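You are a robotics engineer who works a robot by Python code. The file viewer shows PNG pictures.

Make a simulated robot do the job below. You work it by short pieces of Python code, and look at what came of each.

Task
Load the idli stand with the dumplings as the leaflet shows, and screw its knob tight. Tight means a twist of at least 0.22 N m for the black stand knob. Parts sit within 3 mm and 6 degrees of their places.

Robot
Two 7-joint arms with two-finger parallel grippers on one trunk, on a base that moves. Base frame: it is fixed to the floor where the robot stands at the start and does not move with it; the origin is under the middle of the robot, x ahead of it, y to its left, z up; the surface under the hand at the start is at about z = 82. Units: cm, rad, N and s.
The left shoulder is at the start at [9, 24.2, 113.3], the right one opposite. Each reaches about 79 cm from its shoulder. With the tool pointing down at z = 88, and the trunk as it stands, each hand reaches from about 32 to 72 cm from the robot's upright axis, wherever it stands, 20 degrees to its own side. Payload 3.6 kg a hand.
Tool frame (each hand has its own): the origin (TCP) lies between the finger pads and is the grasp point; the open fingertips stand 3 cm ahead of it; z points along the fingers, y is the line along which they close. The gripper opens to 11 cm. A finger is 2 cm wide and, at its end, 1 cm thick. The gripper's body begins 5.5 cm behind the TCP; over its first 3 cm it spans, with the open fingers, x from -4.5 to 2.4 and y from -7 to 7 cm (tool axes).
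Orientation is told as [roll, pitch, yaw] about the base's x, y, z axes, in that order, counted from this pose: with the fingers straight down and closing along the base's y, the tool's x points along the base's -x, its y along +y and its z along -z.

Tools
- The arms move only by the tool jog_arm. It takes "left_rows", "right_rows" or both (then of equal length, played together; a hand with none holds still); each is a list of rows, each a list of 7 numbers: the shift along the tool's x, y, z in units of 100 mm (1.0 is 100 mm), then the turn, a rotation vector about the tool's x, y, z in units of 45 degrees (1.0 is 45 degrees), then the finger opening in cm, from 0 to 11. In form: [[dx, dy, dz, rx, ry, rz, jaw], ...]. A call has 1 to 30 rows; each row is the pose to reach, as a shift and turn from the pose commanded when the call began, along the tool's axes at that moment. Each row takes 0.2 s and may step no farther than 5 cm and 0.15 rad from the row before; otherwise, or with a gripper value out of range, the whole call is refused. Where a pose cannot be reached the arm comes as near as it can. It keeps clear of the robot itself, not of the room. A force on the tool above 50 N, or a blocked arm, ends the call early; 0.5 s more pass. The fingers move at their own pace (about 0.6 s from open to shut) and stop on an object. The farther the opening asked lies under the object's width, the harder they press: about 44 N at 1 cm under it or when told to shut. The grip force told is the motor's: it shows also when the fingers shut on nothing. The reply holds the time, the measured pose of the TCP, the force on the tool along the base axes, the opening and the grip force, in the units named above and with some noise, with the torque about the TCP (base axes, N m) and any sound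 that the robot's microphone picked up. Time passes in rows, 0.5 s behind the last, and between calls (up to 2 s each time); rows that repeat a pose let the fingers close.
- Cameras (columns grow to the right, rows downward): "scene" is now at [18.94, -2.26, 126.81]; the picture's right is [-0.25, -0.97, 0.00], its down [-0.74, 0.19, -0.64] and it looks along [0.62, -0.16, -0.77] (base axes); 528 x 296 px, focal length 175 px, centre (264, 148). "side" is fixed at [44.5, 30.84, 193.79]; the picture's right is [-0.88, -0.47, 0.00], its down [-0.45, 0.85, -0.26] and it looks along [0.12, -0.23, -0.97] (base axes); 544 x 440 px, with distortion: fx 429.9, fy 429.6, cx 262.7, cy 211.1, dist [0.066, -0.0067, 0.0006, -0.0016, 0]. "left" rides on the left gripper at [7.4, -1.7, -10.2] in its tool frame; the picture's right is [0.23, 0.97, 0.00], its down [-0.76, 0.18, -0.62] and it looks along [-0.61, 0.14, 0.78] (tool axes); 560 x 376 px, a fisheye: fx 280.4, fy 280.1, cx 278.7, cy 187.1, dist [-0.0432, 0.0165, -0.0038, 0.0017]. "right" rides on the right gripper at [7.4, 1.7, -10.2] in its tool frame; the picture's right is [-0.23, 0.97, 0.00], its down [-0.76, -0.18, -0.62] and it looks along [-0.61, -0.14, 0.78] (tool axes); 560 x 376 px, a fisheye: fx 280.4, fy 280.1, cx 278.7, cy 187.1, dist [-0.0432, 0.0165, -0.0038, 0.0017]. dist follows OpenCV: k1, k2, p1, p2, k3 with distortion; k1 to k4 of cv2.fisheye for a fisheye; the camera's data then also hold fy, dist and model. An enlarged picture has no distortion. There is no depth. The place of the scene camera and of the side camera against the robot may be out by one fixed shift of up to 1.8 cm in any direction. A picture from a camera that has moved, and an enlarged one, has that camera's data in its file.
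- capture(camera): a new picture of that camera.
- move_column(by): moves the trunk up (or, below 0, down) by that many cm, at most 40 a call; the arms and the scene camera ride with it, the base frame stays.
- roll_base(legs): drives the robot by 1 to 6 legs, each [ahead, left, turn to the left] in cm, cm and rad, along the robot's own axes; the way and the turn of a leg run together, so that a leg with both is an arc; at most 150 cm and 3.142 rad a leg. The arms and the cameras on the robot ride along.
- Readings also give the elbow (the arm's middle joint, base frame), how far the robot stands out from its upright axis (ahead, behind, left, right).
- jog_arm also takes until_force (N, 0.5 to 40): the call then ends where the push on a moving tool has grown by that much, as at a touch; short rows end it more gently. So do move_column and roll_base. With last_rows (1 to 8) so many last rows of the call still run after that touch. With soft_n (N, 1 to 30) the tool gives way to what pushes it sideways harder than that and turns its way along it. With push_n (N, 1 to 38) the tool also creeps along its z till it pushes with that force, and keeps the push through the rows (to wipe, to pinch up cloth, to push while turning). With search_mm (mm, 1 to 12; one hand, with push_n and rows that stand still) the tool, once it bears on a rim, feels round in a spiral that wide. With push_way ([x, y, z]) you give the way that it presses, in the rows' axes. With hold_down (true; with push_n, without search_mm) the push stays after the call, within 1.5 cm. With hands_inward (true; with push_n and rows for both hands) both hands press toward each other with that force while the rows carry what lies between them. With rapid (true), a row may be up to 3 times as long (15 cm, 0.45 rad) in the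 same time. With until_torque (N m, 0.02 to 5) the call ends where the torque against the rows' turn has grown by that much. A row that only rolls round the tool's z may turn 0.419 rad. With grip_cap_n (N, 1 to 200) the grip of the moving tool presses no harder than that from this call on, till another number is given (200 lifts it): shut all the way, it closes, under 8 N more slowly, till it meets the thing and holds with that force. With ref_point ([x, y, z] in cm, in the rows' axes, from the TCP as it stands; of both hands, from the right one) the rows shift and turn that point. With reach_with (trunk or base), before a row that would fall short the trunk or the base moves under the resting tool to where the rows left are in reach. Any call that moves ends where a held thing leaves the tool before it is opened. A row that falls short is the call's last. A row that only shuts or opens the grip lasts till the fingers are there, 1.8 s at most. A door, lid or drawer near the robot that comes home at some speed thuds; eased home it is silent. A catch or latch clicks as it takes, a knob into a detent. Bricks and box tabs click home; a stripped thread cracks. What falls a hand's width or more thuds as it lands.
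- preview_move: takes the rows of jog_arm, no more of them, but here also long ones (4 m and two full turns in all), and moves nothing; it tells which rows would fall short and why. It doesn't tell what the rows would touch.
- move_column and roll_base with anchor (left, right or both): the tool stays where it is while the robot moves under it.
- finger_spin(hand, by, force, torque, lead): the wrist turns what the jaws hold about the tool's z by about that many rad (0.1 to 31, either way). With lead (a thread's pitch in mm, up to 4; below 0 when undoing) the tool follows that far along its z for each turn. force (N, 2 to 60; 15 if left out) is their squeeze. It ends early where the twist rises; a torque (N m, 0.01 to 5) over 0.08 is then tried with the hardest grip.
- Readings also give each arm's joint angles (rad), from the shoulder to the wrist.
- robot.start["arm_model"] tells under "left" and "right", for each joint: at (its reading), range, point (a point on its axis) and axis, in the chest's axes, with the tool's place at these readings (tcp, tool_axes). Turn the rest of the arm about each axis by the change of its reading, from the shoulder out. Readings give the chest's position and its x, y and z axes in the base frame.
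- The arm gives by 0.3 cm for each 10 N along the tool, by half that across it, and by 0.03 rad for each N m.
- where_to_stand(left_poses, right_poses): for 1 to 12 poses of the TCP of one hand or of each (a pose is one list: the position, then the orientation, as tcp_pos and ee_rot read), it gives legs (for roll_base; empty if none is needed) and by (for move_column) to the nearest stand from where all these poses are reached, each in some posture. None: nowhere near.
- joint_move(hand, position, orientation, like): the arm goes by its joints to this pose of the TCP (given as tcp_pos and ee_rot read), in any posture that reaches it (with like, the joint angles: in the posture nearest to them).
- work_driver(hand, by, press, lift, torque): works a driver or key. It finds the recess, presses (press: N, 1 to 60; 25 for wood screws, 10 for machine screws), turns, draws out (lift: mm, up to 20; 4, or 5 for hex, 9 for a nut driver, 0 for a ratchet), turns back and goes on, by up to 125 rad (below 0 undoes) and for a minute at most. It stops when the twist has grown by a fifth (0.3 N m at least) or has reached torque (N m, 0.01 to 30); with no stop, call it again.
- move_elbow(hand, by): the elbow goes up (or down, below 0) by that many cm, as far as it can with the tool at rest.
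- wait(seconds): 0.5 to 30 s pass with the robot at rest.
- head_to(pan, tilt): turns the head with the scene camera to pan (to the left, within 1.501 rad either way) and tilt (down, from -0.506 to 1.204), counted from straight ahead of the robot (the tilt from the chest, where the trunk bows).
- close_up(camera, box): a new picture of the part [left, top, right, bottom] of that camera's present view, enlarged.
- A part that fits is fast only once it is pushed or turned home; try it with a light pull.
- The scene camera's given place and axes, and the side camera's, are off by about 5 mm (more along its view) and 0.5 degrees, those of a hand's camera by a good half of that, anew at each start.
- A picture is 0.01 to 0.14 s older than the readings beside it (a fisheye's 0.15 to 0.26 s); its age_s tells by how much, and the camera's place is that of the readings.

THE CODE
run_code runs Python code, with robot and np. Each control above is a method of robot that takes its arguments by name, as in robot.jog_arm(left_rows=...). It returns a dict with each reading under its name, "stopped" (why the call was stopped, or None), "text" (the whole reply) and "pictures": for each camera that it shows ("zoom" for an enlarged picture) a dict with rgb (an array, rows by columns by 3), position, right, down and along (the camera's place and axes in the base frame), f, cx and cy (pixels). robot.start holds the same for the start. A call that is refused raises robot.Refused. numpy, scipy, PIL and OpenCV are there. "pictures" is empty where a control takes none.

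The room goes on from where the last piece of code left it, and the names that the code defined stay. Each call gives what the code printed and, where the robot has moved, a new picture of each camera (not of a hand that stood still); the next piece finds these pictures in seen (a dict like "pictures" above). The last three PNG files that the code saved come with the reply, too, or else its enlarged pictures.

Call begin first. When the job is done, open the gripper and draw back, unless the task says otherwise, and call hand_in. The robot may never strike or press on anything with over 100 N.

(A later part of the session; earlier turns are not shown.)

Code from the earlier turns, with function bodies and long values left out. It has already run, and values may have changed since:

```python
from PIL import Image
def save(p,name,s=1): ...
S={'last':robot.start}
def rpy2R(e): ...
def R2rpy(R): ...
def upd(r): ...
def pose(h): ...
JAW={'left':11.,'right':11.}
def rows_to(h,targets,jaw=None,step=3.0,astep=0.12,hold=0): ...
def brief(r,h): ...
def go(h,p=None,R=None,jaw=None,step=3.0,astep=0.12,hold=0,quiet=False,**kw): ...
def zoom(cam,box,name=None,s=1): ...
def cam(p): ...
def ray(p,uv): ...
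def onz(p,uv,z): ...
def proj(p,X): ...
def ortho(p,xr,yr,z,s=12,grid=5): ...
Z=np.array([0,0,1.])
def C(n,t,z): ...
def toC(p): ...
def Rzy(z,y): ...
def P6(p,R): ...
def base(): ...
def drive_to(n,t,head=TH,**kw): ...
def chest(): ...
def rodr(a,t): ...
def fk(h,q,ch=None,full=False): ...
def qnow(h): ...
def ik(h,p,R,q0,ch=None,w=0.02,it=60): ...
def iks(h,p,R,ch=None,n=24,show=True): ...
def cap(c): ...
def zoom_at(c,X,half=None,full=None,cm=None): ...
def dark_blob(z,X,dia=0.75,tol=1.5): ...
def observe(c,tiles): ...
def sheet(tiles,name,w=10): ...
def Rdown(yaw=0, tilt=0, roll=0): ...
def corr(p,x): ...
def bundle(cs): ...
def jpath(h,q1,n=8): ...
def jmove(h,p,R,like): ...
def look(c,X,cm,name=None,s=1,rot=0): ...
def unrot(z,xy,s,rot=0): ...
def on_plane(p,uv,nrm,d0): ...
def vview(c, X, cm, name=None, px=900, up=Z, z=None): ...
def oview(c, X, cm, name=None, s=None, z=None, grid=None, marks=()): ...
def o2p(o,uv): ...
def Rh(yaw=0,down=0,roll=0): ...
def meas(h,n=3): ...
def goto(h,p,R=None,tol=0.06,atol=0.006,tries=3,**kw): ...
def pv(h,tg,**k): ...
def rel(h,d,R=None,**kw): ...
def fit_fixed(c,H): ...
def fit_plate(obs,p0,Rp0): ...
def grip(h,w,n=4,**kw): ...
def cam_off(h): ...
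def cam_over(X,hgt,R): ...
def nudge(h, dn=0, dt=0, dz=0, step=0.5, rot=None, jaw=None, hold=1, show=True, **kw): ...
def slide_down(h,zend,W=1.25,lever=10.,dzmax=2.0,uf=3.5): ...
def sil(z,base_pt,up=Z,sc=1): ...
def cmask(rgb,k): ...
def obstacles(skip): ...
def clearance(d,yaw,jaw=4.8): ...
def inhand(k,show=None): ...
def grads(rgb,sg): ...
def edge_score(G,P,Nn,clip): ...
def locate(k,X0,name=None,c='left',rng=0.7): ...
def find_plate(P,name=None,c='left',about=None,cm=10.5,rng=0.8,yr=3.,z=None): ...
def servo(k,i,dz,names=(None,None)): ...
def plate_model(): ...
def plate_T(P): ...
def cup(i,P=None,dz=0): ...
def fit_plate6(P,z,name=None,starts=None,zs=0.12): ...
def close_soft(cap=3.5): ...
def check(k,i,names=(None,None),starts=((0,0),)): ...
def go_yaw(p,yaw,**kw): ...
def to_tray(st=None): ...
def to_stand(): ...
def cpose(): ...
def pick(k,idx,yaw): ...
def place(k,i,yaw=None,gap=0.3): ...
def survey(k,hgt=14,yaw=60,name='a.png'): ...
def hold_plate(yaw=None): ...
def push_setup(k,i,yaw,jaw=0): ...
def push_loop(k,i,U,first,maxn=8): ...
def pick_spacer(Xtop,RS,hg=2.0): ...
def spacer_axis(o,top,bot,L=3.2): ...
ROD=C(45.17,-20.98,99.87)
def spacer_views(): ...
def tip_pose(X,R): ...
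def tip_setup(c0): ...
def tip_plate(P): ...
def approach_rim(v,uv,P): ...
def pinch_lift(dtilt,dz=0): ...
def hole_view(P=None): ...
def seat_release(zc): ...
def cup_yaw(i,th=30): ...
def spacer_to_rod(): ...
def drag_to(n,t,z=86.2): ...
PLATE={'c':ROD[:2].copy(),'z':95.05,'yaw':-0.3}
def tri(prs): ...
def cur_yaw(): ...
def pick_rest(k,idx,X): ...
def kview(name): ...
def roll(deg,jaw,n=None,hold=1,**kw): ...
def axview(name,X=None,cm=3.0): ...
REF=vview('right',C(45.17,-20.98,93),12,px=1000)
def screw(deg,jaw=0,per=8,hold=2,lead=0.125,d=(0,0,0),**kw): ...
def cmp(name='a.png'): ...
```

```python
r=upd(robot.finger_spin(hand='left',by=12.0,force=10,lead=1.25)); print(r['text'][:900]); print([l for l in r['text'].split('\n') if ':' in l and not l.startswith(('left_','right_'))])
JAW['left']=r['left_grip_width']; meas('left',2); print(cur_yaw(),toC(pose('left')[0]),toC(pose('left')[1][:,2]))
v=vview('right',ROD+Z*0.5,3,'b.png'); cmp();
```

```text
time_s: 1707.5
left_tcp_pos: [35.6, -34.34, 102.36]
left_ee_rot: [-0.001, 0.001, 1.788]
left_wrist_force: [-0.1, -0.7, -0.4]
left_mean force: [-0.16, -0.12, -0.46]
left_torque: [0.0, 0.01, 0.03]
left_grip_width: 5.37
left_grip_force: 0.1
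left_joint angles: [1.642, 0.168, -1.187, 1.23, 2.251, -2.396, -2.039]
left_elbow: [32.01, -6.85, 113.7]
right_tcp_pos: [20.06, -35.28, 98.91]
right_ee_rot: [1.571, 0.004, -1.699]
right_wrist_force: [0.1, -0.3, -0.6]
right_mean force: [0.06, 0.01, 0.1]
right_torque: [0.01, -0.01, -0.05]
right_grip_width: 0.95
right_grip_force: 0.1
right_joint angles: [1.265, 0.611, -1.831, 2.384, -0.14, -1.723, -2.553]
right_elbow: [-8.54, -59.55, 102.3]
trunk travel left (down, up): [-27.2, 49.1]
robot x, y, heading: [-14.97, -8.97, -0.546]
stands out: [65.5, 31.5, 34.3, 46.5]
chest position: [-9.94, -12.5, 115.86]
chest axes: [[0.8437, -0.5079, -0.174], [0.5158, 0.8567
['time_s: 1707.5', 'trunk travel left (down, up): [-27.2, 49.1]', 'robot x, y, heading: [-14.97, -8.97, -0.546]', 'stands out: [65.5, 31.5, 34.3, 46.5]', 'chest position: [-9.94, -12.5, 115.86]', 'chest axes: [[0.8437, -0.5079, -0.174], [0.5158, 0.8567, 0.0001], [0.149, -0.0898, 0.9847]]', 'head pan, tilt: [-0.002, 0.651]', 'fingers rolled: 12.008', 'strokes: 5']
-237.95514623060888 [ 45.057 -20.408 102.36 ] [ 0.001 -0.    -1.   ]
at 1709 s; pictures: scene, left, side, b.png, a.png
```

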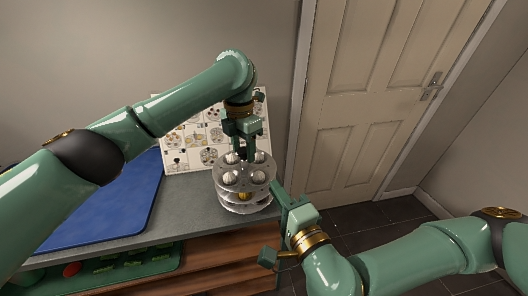

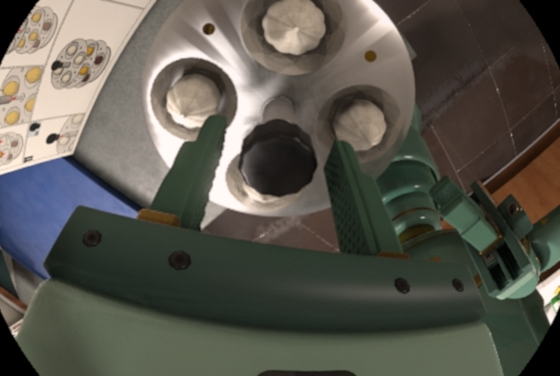

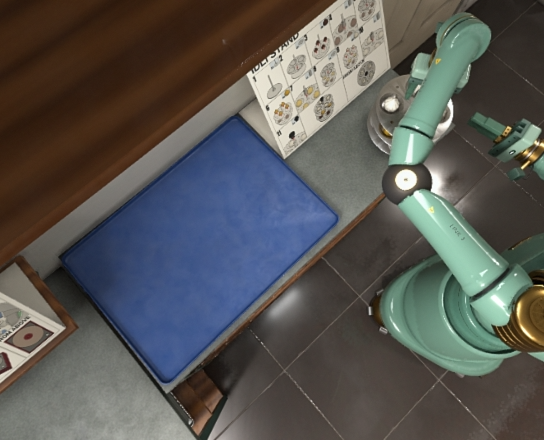

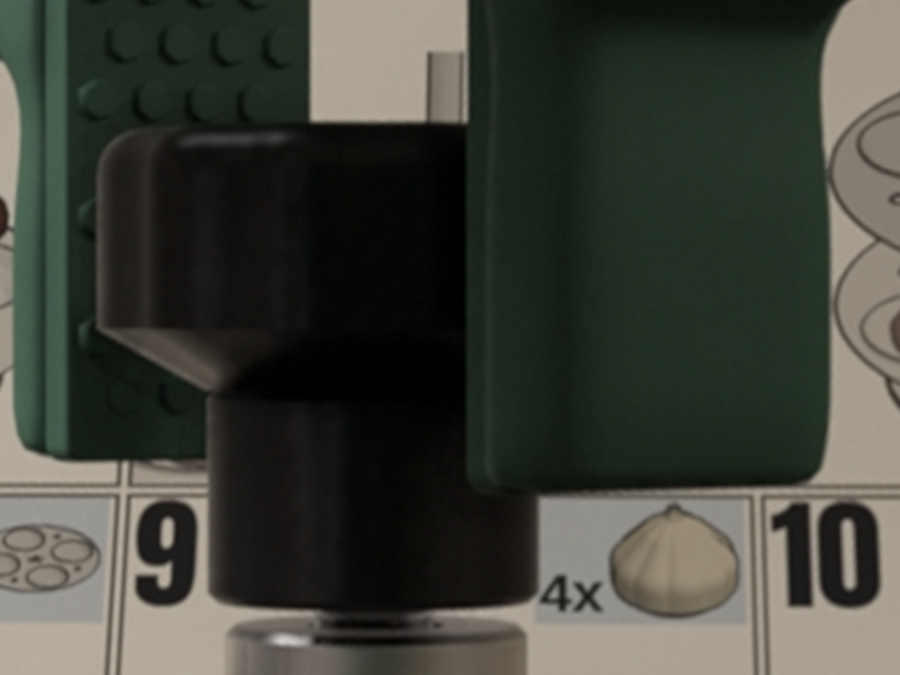

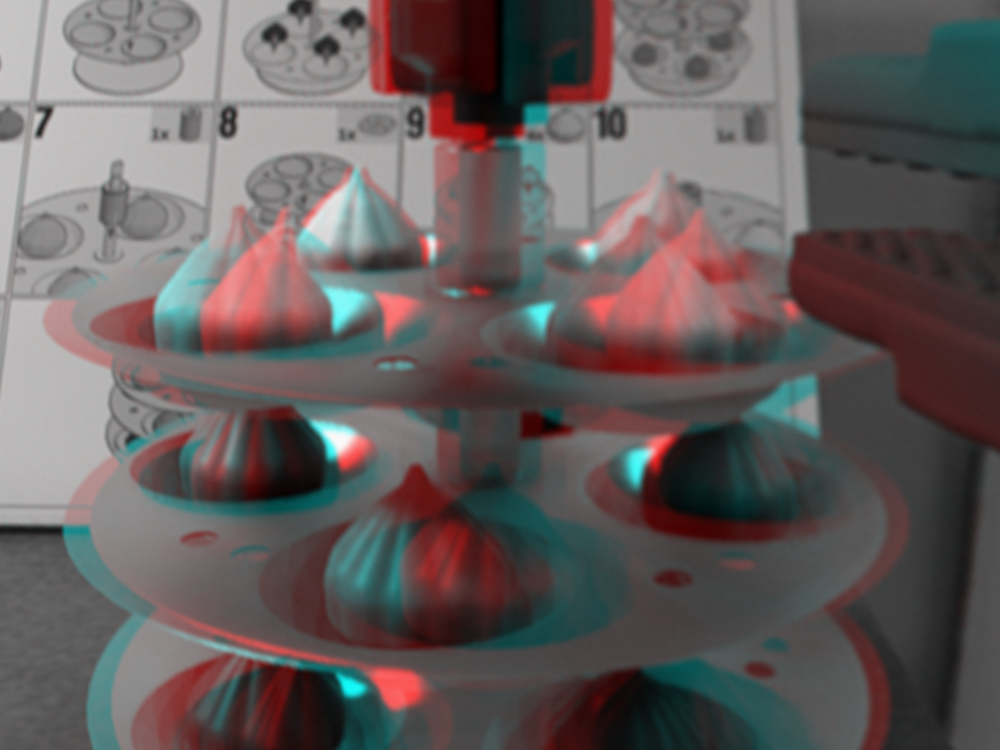

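```python
nudge('left',0,0,6,step=0.6,until_force=3)
ROD0=ROD.copy(); ROD=C(45.06,-20.41,99.87); PLATE['c']=ROD[:2].copy(); PLATE['yaw']=-7.5
Q=survey('white',hgt=20); print(Q)
v=vview('right',C(45.06,-20.41,90.5),12,'b.png',px=1200); V1=v
```

```text
left [ 45.027 -20.504 108.45 ] moved [-0.03 -0.1   6.09] F [-0.4  0.3  0.4] T [-0.02 -0.01 -0.03] w 5.37  
plate [ 45.   -20.42  95.04] tilt 0.2 0.4 yaw -9.45 score 0.79
located white [ 49.558 -17.089  93.773] score 0.89
located white [ 41.624 -15.776  93.833] score 0.88
located white [ 40.376 -23.731  93.814] score 0.84
located white [ 48.339 -25.068  93.754] score 0.89
{0: (array([-0.07,  0.01]), 0.07), 1: (array([-0.06, -0.  ]), 0.06), 2: (array([ 0.02, -0.  ]), 0.02), 3: (array([ 0.03, -0.02]), 0.04)}
{'c': array([ 35.548, -34.33 ]), 'z': np.float64(95.04375440411056), 'rx': np.float64(0.20432835701040655), 'ry': np.float64(0.397159672178362), 'yaw': np.float64(-9.448402323207562)}
at 1724 s; pictures: scene, left, side, a.png, b.png
```

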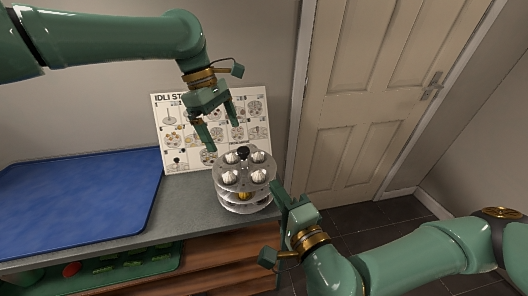

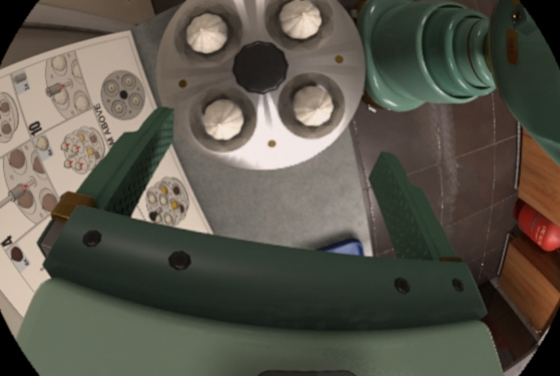

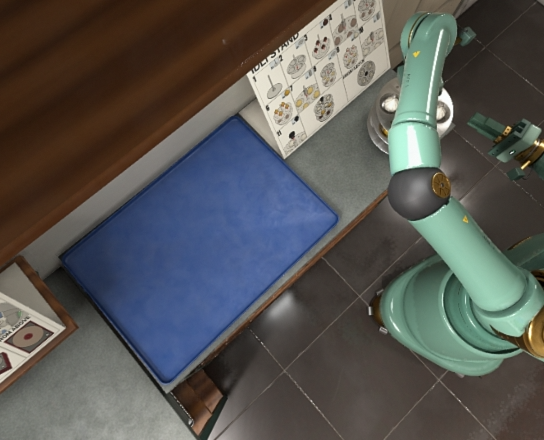

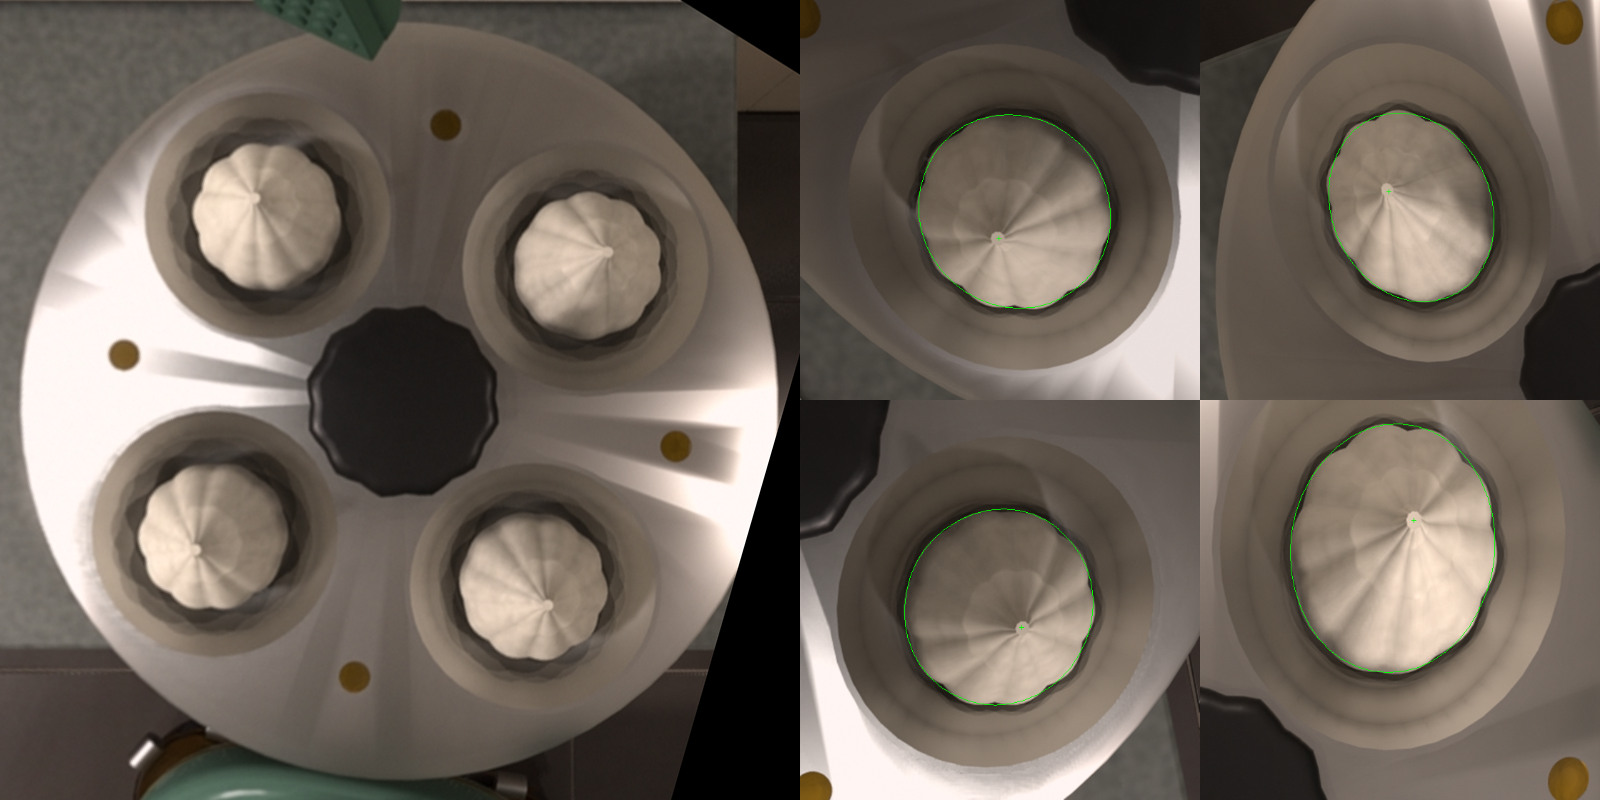

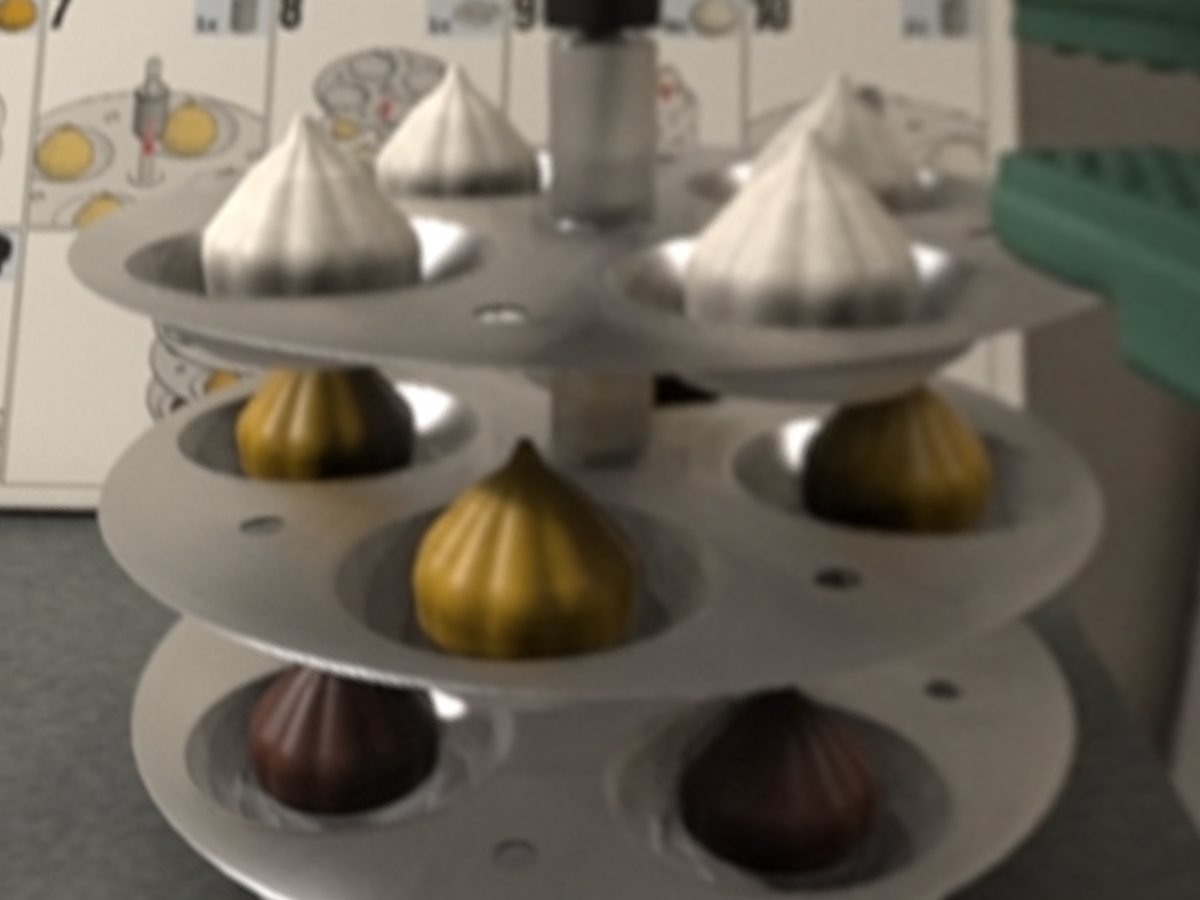

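```python
def hole_yaw(v,uv,z,c):
    X=onz(v,uv,z); d=toC(X)[:2]-c; return round(float(np.degrees(np.arctan2(d[1],d[0]))%90),2), round(float(np.linalg.norm(d)),2)
def rimfit(v,pts,z):
    P=np.array([toC(onz(v,u,z))[:2] for u in pts]); A=np.c_[2*P,np.ones(len(P))]; s=np.linalg.lstsq(A,(P**2).sum(1),rcond=None)[0]; return s[:2],np.sqrt(s[2]+s[0]**2+s[1]**2)
c=toC(onz(V1,(601,220),95.1))[:2]; print(c)
c=np.array([45.05,-20.47])
print('top',hole_yaw(V1,(501,314),95.05,c))
print('mid',hole_yaw(V1,(262,526),90.45,c),hole_yaw(V1,(837,579),90.45,c))
print('bot',hole_yaw(V1,(515,852),85.85,c),hole_yaw(V1,(942,690),85.85,c))
c=np.array([45.17,-21.02])
print('before: top',hole_yaw(REF,(487,361),95.05,c),'mid',hole_yaw(REF,(250,552),90.45,c),hole_yaw(REF,(736,561),90.45,c),'bot',hole_yaw(REF,(776,645),85.85,c))
```

```text
[ 45.222 -20.42 ]
top (79.92, 6.61)
mid (34.41, 7.03) (36.22, 6.91)
bot (80.66, 6.88) (81.5, 7.0)
before: top (89.32, 6.35) mid (42.69, 6.93) (45.69, 6.9) bot (1.0, 7.02)
at 1724 s; pictures: none, as the robot has not moved
```

```python
ROD=C(45.05,-20.45,99.87)
go('left',np.r_[pose('left')[0][:2],110],Rdown(30),quiet=True,jaw=5.2); go_yaw(np.r_[ROD[:2],108],2.8)
r=go('left',np.r_[ROD[:2],105.2],Rdown(2.8),step=0.8,until_force=3,quiet=True); meas('left',1); pc,R=cpose(); p=(pc+pose('left')[0])/2; e=toC(np.r_[ROD[:2],102.4]-p)
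nudge('left',e[0],e[1],0,show=False); r=nudge('left',0,0,e[2],step=0.3,until_force=3); meas('left',2); print(cur_yaw(),toC(pose('left')[0]),toC(pose('left')[1][:,2]))
kview('a.png'); v=vview('right',ROD+Z*0.5,4,'b.png')
```

```text
left [ 44.948 -20.341 102.59 ] moved [-0.16  0.15 -2.59] F [ 0.4 -0.5 -0.2] T [ 0.    0.   -0.01] w 5.19  
3.0415197207191795 [ 44.955 -20.333 102.58 ] [-0.007 -0.001 -1.   ]
at 1733 s; pictures: scene, left, side, a.png, b.png
```

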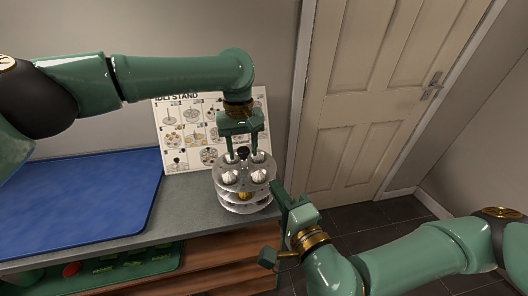

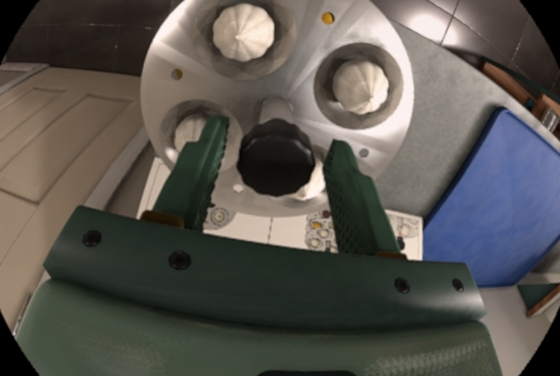

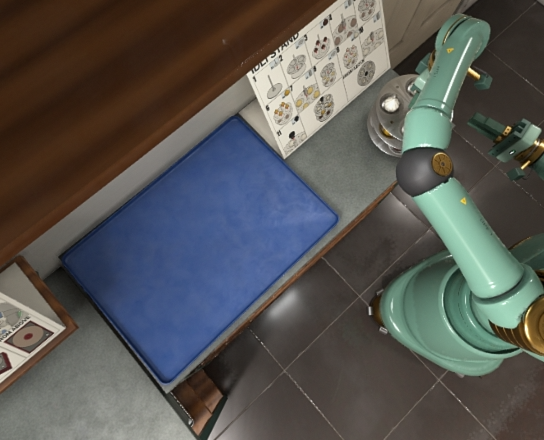

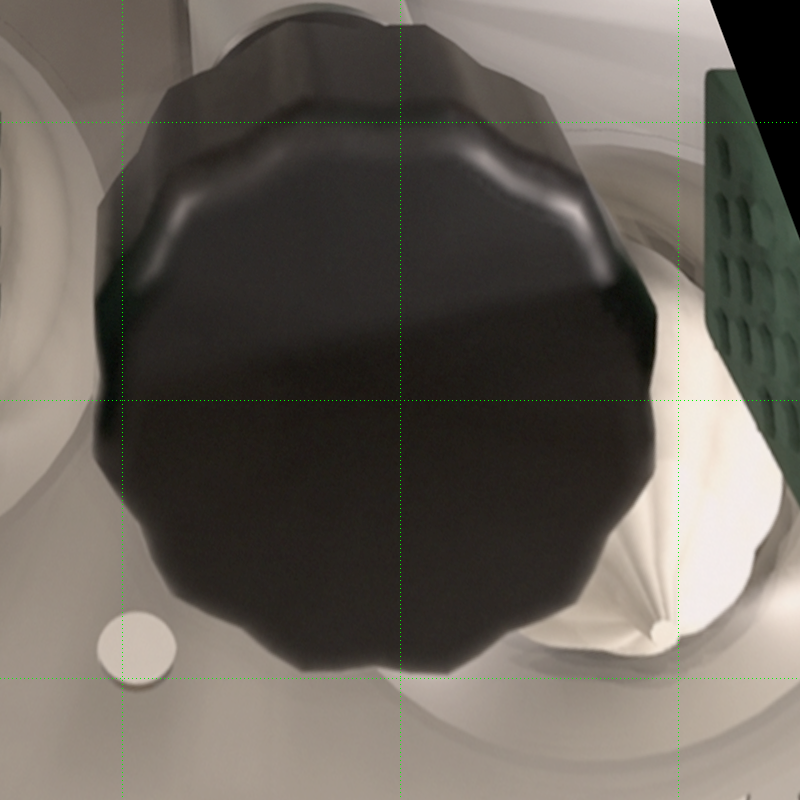

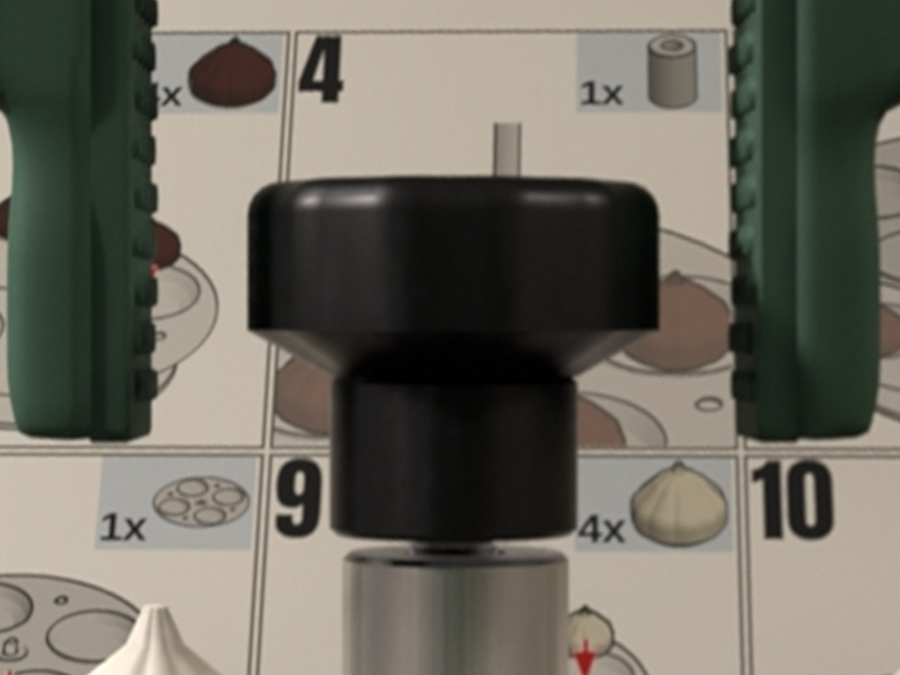

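```python
nudge('left',0,-0.11,0,show=False); grip('left',4.0,3); close_soft(6); grip('left',0,4,grip_cap_n=35)
def ft(n=3):
    meas('left',n); print('  yaw %.1f'%cur_yaw(),toC(pose('left')[0]),'F',toC(S['F']).round(1),'T',toC(S['T']).round(3),'w',S['last']['left_grip_width'],S['last']['left_grip_force'])
ft()
r=nudge('left',0,0,-0.4,step=0.1,until_force=18); ft()
REF=vview('right',C(45.05,-20.45,93),12,px=1000)
def cmp(name='a.png'):
    v=vview('right',C(45.05,-20.45,93),12,px=1000); a=REF['rgb'].astype(float).mean(2); b=v['rgb'].astype(float).mean(2)
    Image.fromarray(np.stack([a,b,b],2).clip(0,255).astype('uint8')).save(name); return v
v=vview('right',ROD+Z*0.5,4,'b.png'); kview('a.png');
```

```text
left pos [35.59, -34.35, 102.6] rot [-0.001, 0.009, -0.29] F [0.1, 0.6, 0.1] T [0.02, -0.01, 0.04] w 3.93 gf 0.1 stop None
    left joints allow a turn about the tool's z of: [5.411, -1.571]
grip 3.48 7.7 [ 0.131  2.913 -0.5  ]
left pos [35.63, -34.32, 102.54] rot [0.0, 0.0, -0.29] F [-0.9, 2.7, -0.3] T [0.0, 0.03, 0.03] w 3.4 gf 32.1 stop None
    left joints allow a turn about the tool's z of: [5.411, -1.571]
  yaw 3.0 [ 45.08  -20.386 102.54 ] F [-1.5  3.4  0.2] T [-0.004  0.03   0.   ] w 3.4 32.3
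left [ 45.078 -20.379 102.53 ] moved [-0.    0.01 -0.01] F [2.5 0.8 7.2] T [-0.01  0.07 -0.01] w 3.4  
  yaw 3.0 [ 45.069 -20.383 102.53 ] F [1.8 0.4 7.1] T [ 0.04   0.036 -0.003] w 3.4 33.1
at 1742 s; pictures: scene, left, side, b.png, a.png
```

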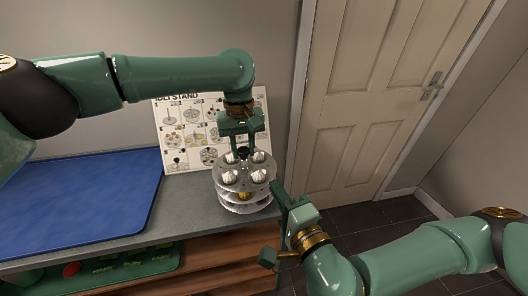

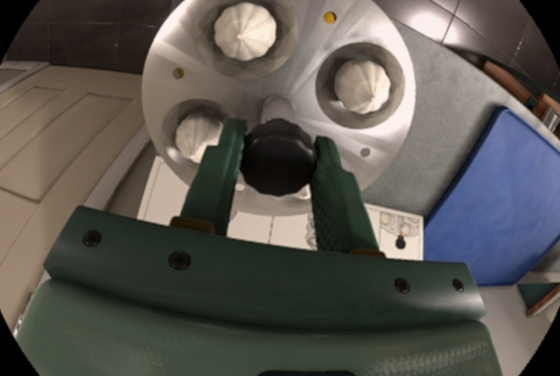

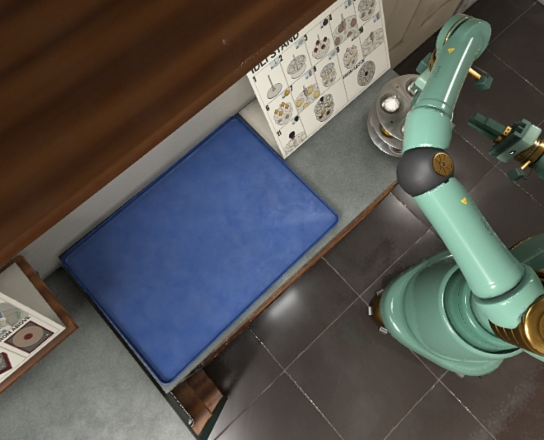

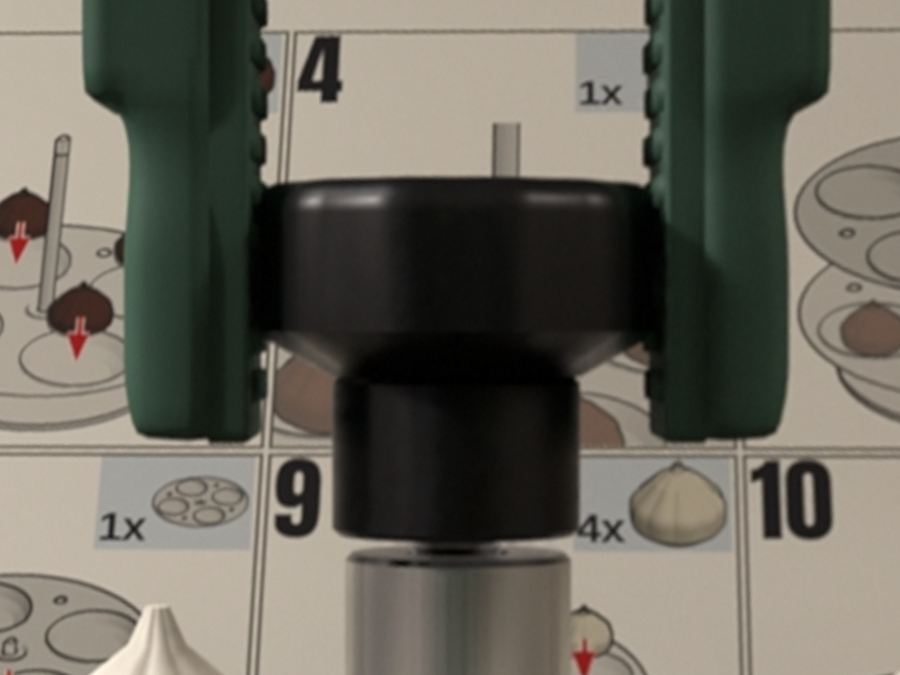

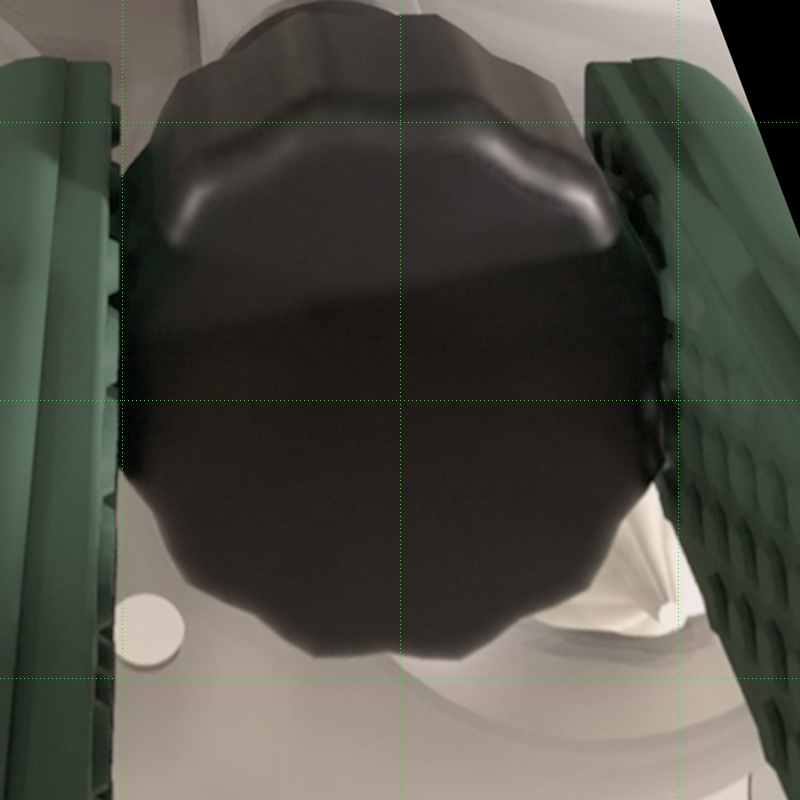

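```python
def relief(Fz=15):
    F=toC(S['F']); return (float(np.clip(F[0]*0.012,-0.06,0.06)),float(np.clip(F[1]*0.012,-0.06,0.06)),float(np.clip((F[2]-Fz)*0.04,-0.4,0.4)))
d=relief(); nudge('left',*d,step=0.1,show=False); ft(2)
for i in range(4):
    r=screw(45,per=6,d=relief(),until_torque=0.15)
    if r['stopped'] or np.linalg.norm(S['F'][:2])>9: break
v=vview('right',ROD+Z*0.5,4,'b.png'); cmp();
```

```text
yaw 3.1 [ 45.064 -20.384 102.53 ] F [ 1.4  2.9 13.6] T [ 0.087  0.01  -0.005] w 3.4 33.1
yaw 3.1 -> -42.1 [ 45.075 -20.37  102.51 ] F [-0.2  5.5 16. ] T [0.104 0.08  0.015] w 3.4  ["left joints allow a turn about the tool's z of: [4.538, -2.269]"]
yaw -42.1 -> -86.7 [ 45.103 -20.36  102.49 ] F [-0.4  2.3 13. ] T [ 0.07  -0.166  0.04 ] w 3.4  ["left joints allow a turn about the tool's z of: [3.84, -3.142]"]
yaw -86.7 -> -132.0 [ 44.967 -20.514 102.49 ] F [ 0.3  1.4 15.3] T [0.161 0.1   0.02 ] w 3.4  ["left joints allow a turn about the tool's z of: [2.967, -3.84]"]
yaw -132.0 -> -176.8 [ 44.955 -20.54  102.47 ] F [ 4.3  0.8 17.8] T [0.107 0.012 0.04 ] w 3.4  ["left joints allow a turn about the tool's z of: [2.269, -4.712]"]
at 1756 s; pictures: scene, left, side, b.png, a.png
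```

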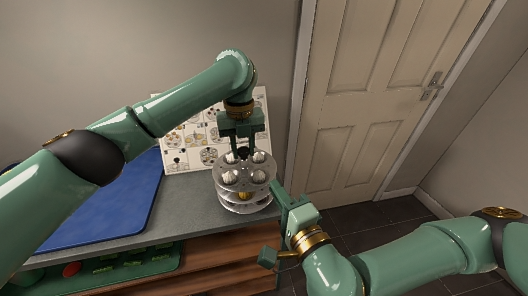

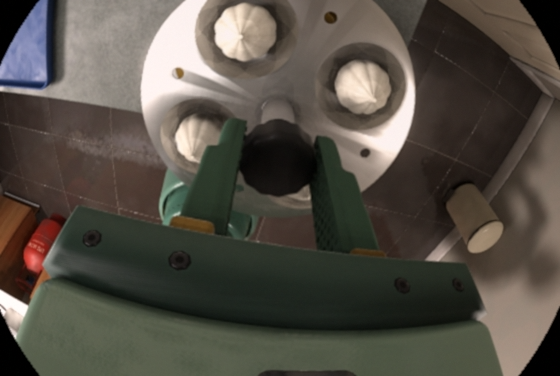

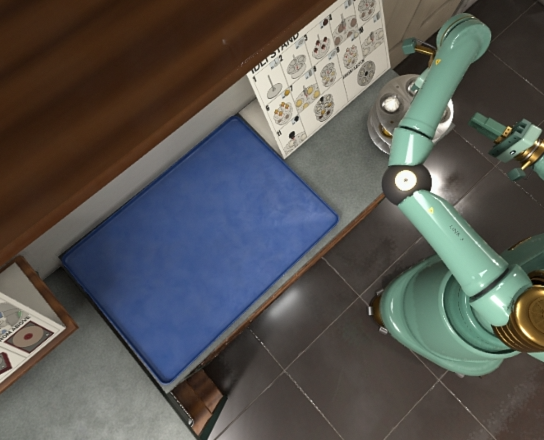

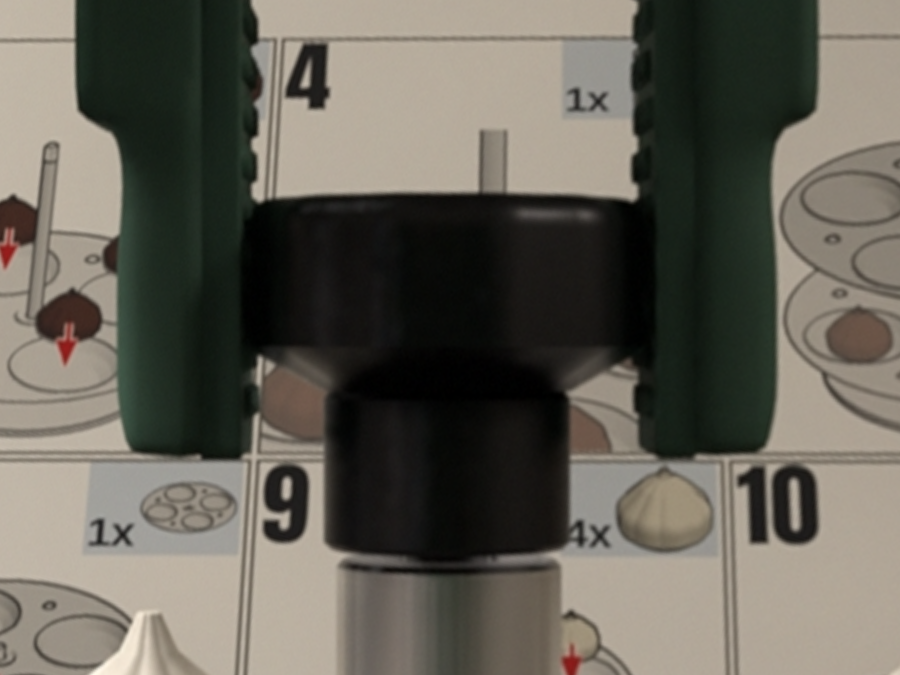

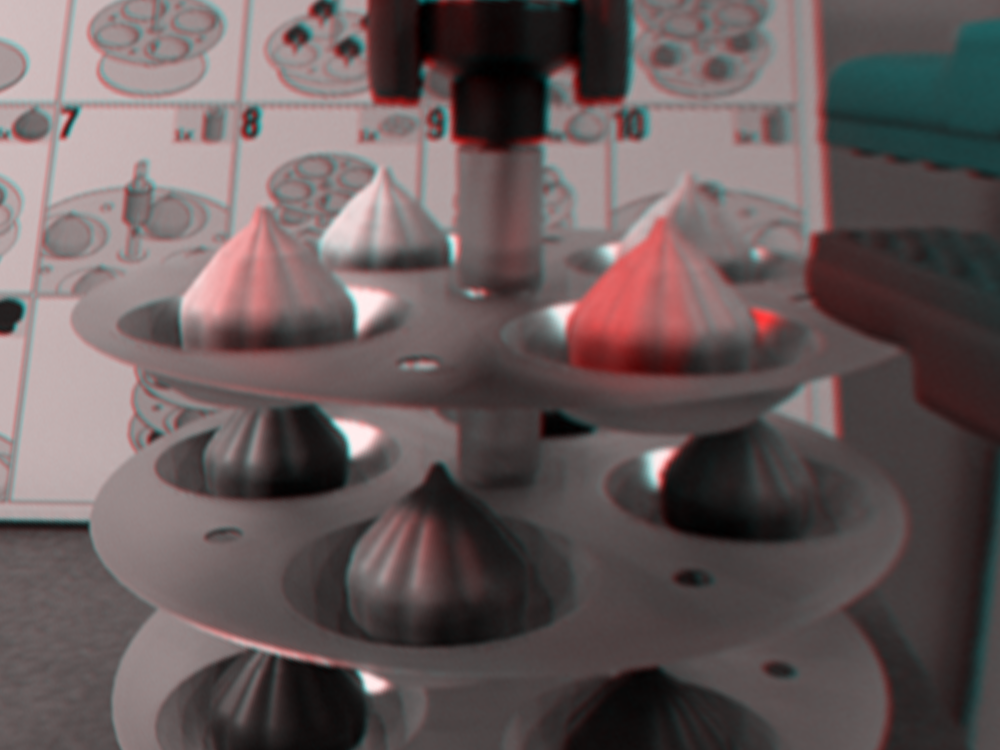

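```python
def unload():
    for k in range(3):
        F=toC(S['F'])
        if np.linalg.norm(F)<2.2: break
        nudge('left',float(np.clip(F[0]*0.012,-0.06,0.06)),float(np.clip(F[1]*0.012,-0.06,0.06)),float(np.clip(F[2]*0.04,-0.3,0.7)),step=0.15,show=False); ft(2)
def press(Fz=15):
    for k in range(3):
        F=toC(S['F'])
        if abs(F[2]-Fz)<3: break
        nudge('left',*relief(Fz),step=0.1,show=False); ft(2)
unload(); grip('left',4.8,5); roll(-180,4.8,until_force=4); ft(1); kview('a.png'); v=vview('right',ROD+Z*0.5,4,'b.png')
```

```text
yaw -176.8 [ 44.952 -20.531 102.48 ] F [ 2.4 -1.7  2.9] T [ 0.007 -0.093  0.01 ] w 3.4 32.2
  yaw -176.8 [ 44.952 -20.531 102.48 ] F [ 2.1 -2.4 -0.1] T [-0.034 -0.097  0.005] w 3.4 32.5
  yaw -176.8 [ 44.961 -20.527 102.48 ] F [-1.4 -2.  -0.2] T [-0.03  -0.005  0.005] w 3.4 32.7
left pos [35.68, -34.35, 102.4] rot [0.003, 0.001, 2.856] F [0.4, -0.4, 0.6] T [0.01, 0.01, -0.02] w 4.81 gf 0.1 stop None
    left joints allow a turn about the tool's z of: [2.269, -4.712]
  yaw 3.0 [ 45.024 -20.526 102.45 ] F [0.9 1.2 0.2] T [0.003 0.022 0.01 ] w 4.81 0.0
at 1768 s; pictures: scene, left, side, a.png, b.png
```

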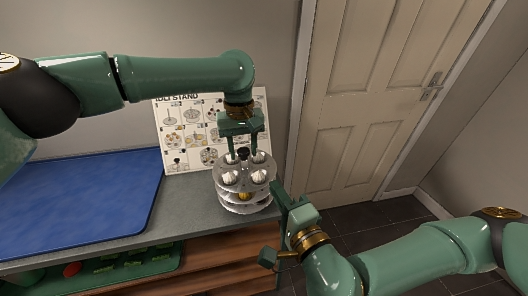

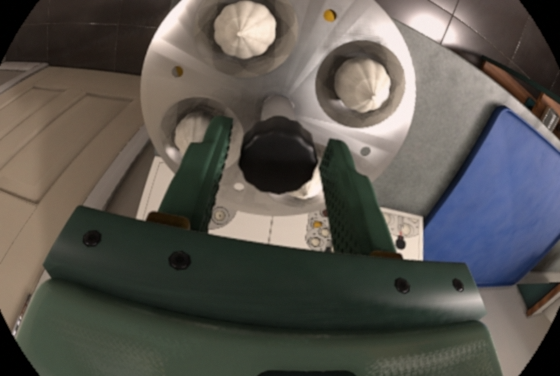

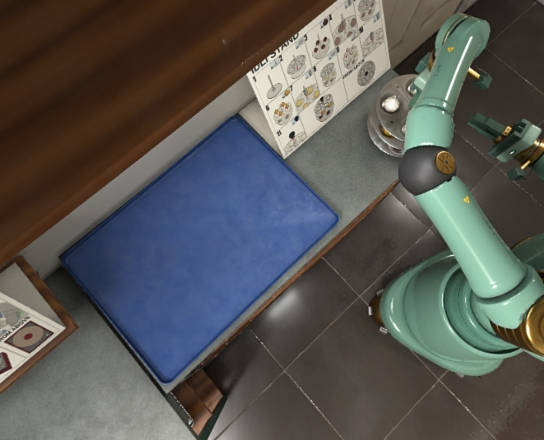

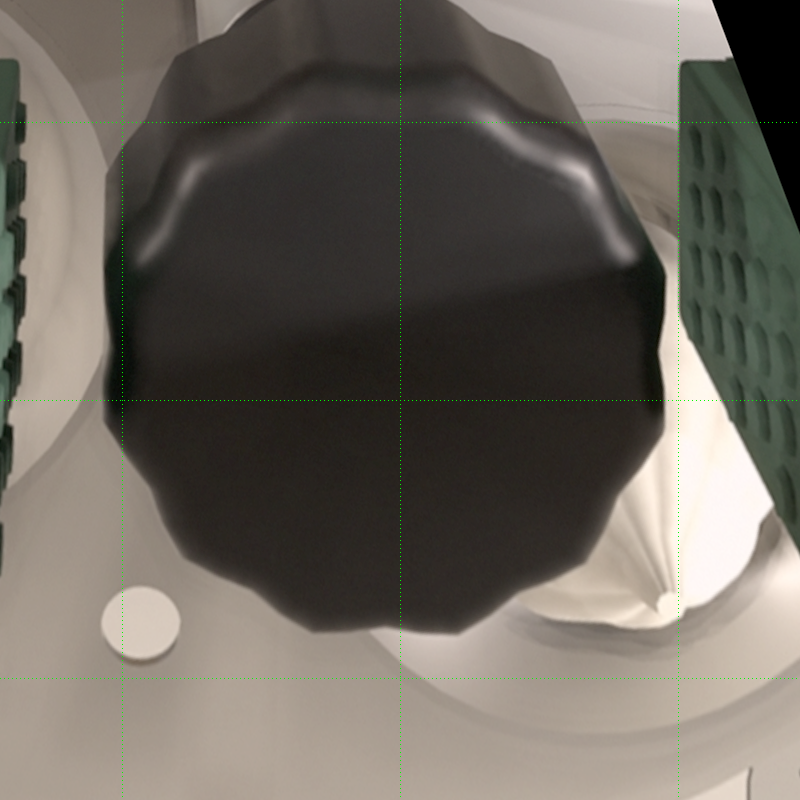

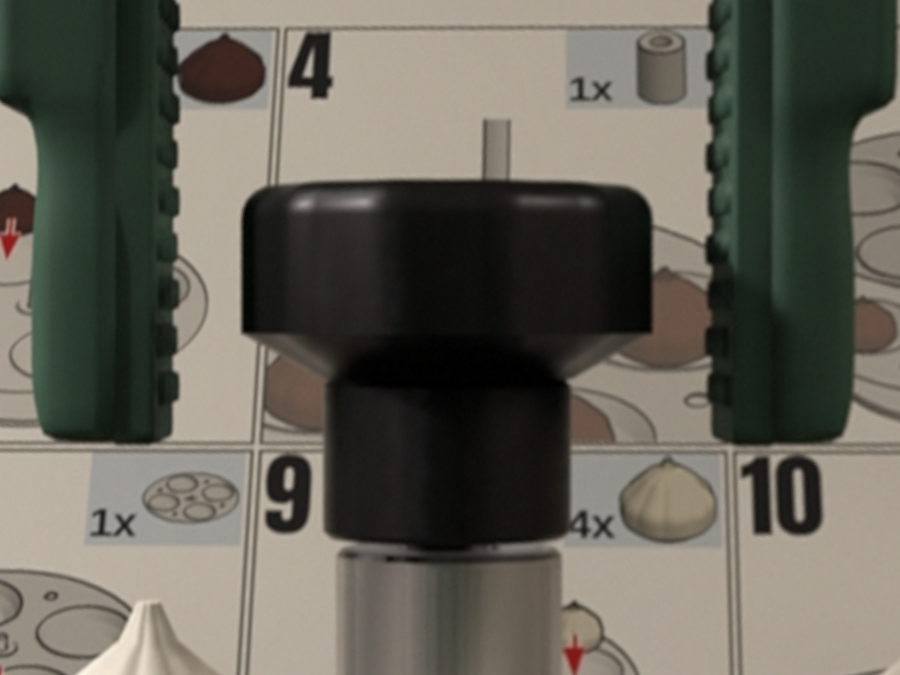

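```python
nudge('left',-0.17,-0.04,0,show=False,hold=2); grip('left',4.0,3); close_soft(6); grip('left',0,4,grip_cap_n=40); ft(2); kview('c.png'); press(16)
for i in range(4):
    r=screw(45,per=4,d=relief(16),until_torque=0.13)
    if r['stopped'] or np.linalg.norm(S['F'][:2])>9 or toC(S['T'])[2]>0.12: break
v=vview('right',ROD+Z*0.5,4,'b.png'); cmp();
```

```text
left pos [35.28, -34.36, 102.52] rot [0.003, 0.004, -0.29] F [-0.2, 0.3, 0.1] T [0.01, 0.0, -0.01] w 4.01 gf 0.1 stop None
    left joints allow a turn about the tool's z of: [5.411, -1.571]
grip 3.44 7.3 [-2.197  2.296  1.9  ]
left pos [35.26, -34.32, 102.54] rot [0.001, 0.006, -0.292] F [-1.5, 1.3, 0.2] T [0.0, -0.01, 0.01] w 3.38 gf 43.5 stop None
    left joints allow a turn about the tool's z of: [5.411, -1.571]
  yaw 2.9 [ 44.739 -20.5   102.54 ] F [-2.3  0.5  1.3] T [-0.022  0.003 -0.005] w 3.38 42.9
  yaw 3.1 [ 44.73  -20.503 102.54 ] F [1.6 0.  8. ] T [ 0.038  0.072 -0.01 ] w 3.38 42.5
  yaw 3.1 [ 44.72  -20.507 102.54 ] F [ 1.9  2.2 13.5] T [ 0.082  0.067 -0.01 ] w 3.38 43.2
yaw 3.1 -> -41.8 [ 44.895 -20.402 102.61 ] F [-0.3 -0.3 14.7] T [0.072 0.095 0.035] w 3.38  ["left joints allow a turn about the tool's z of: [4.538, -2.269]"]
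yaw -41.8 -> -86.7 [ 44.942 -20.385 102.59 ] F [-0.4  2.6 17.1] T [ 0.044 -0.122  0.045] w 3.38  ["left joints allow a turn about the tool's z of: [3.84, -3.142]"]
yaw -86.7 -> -131.9 [ 45.039 -20.478 102.39 ] F [ 1.6  0.2 17.8] T [ 0.032 -0.074  0.045] w 3.38  ["left joints allow a turn about the tool's z of: [2.967, -3.84]"]
yaw -131.9 -> -176.9 [ 45.049 -20.506 102.37 ] F [ 3.8 -1.9 15.3] T [ 0.083 -0.098  0.015] w 3.38  ["left joints allow a turn about the tool's z of: [2.269, -4.712]"]
at 1794 s; pictures: scene, left, side, c.png, b.png, a.png
```

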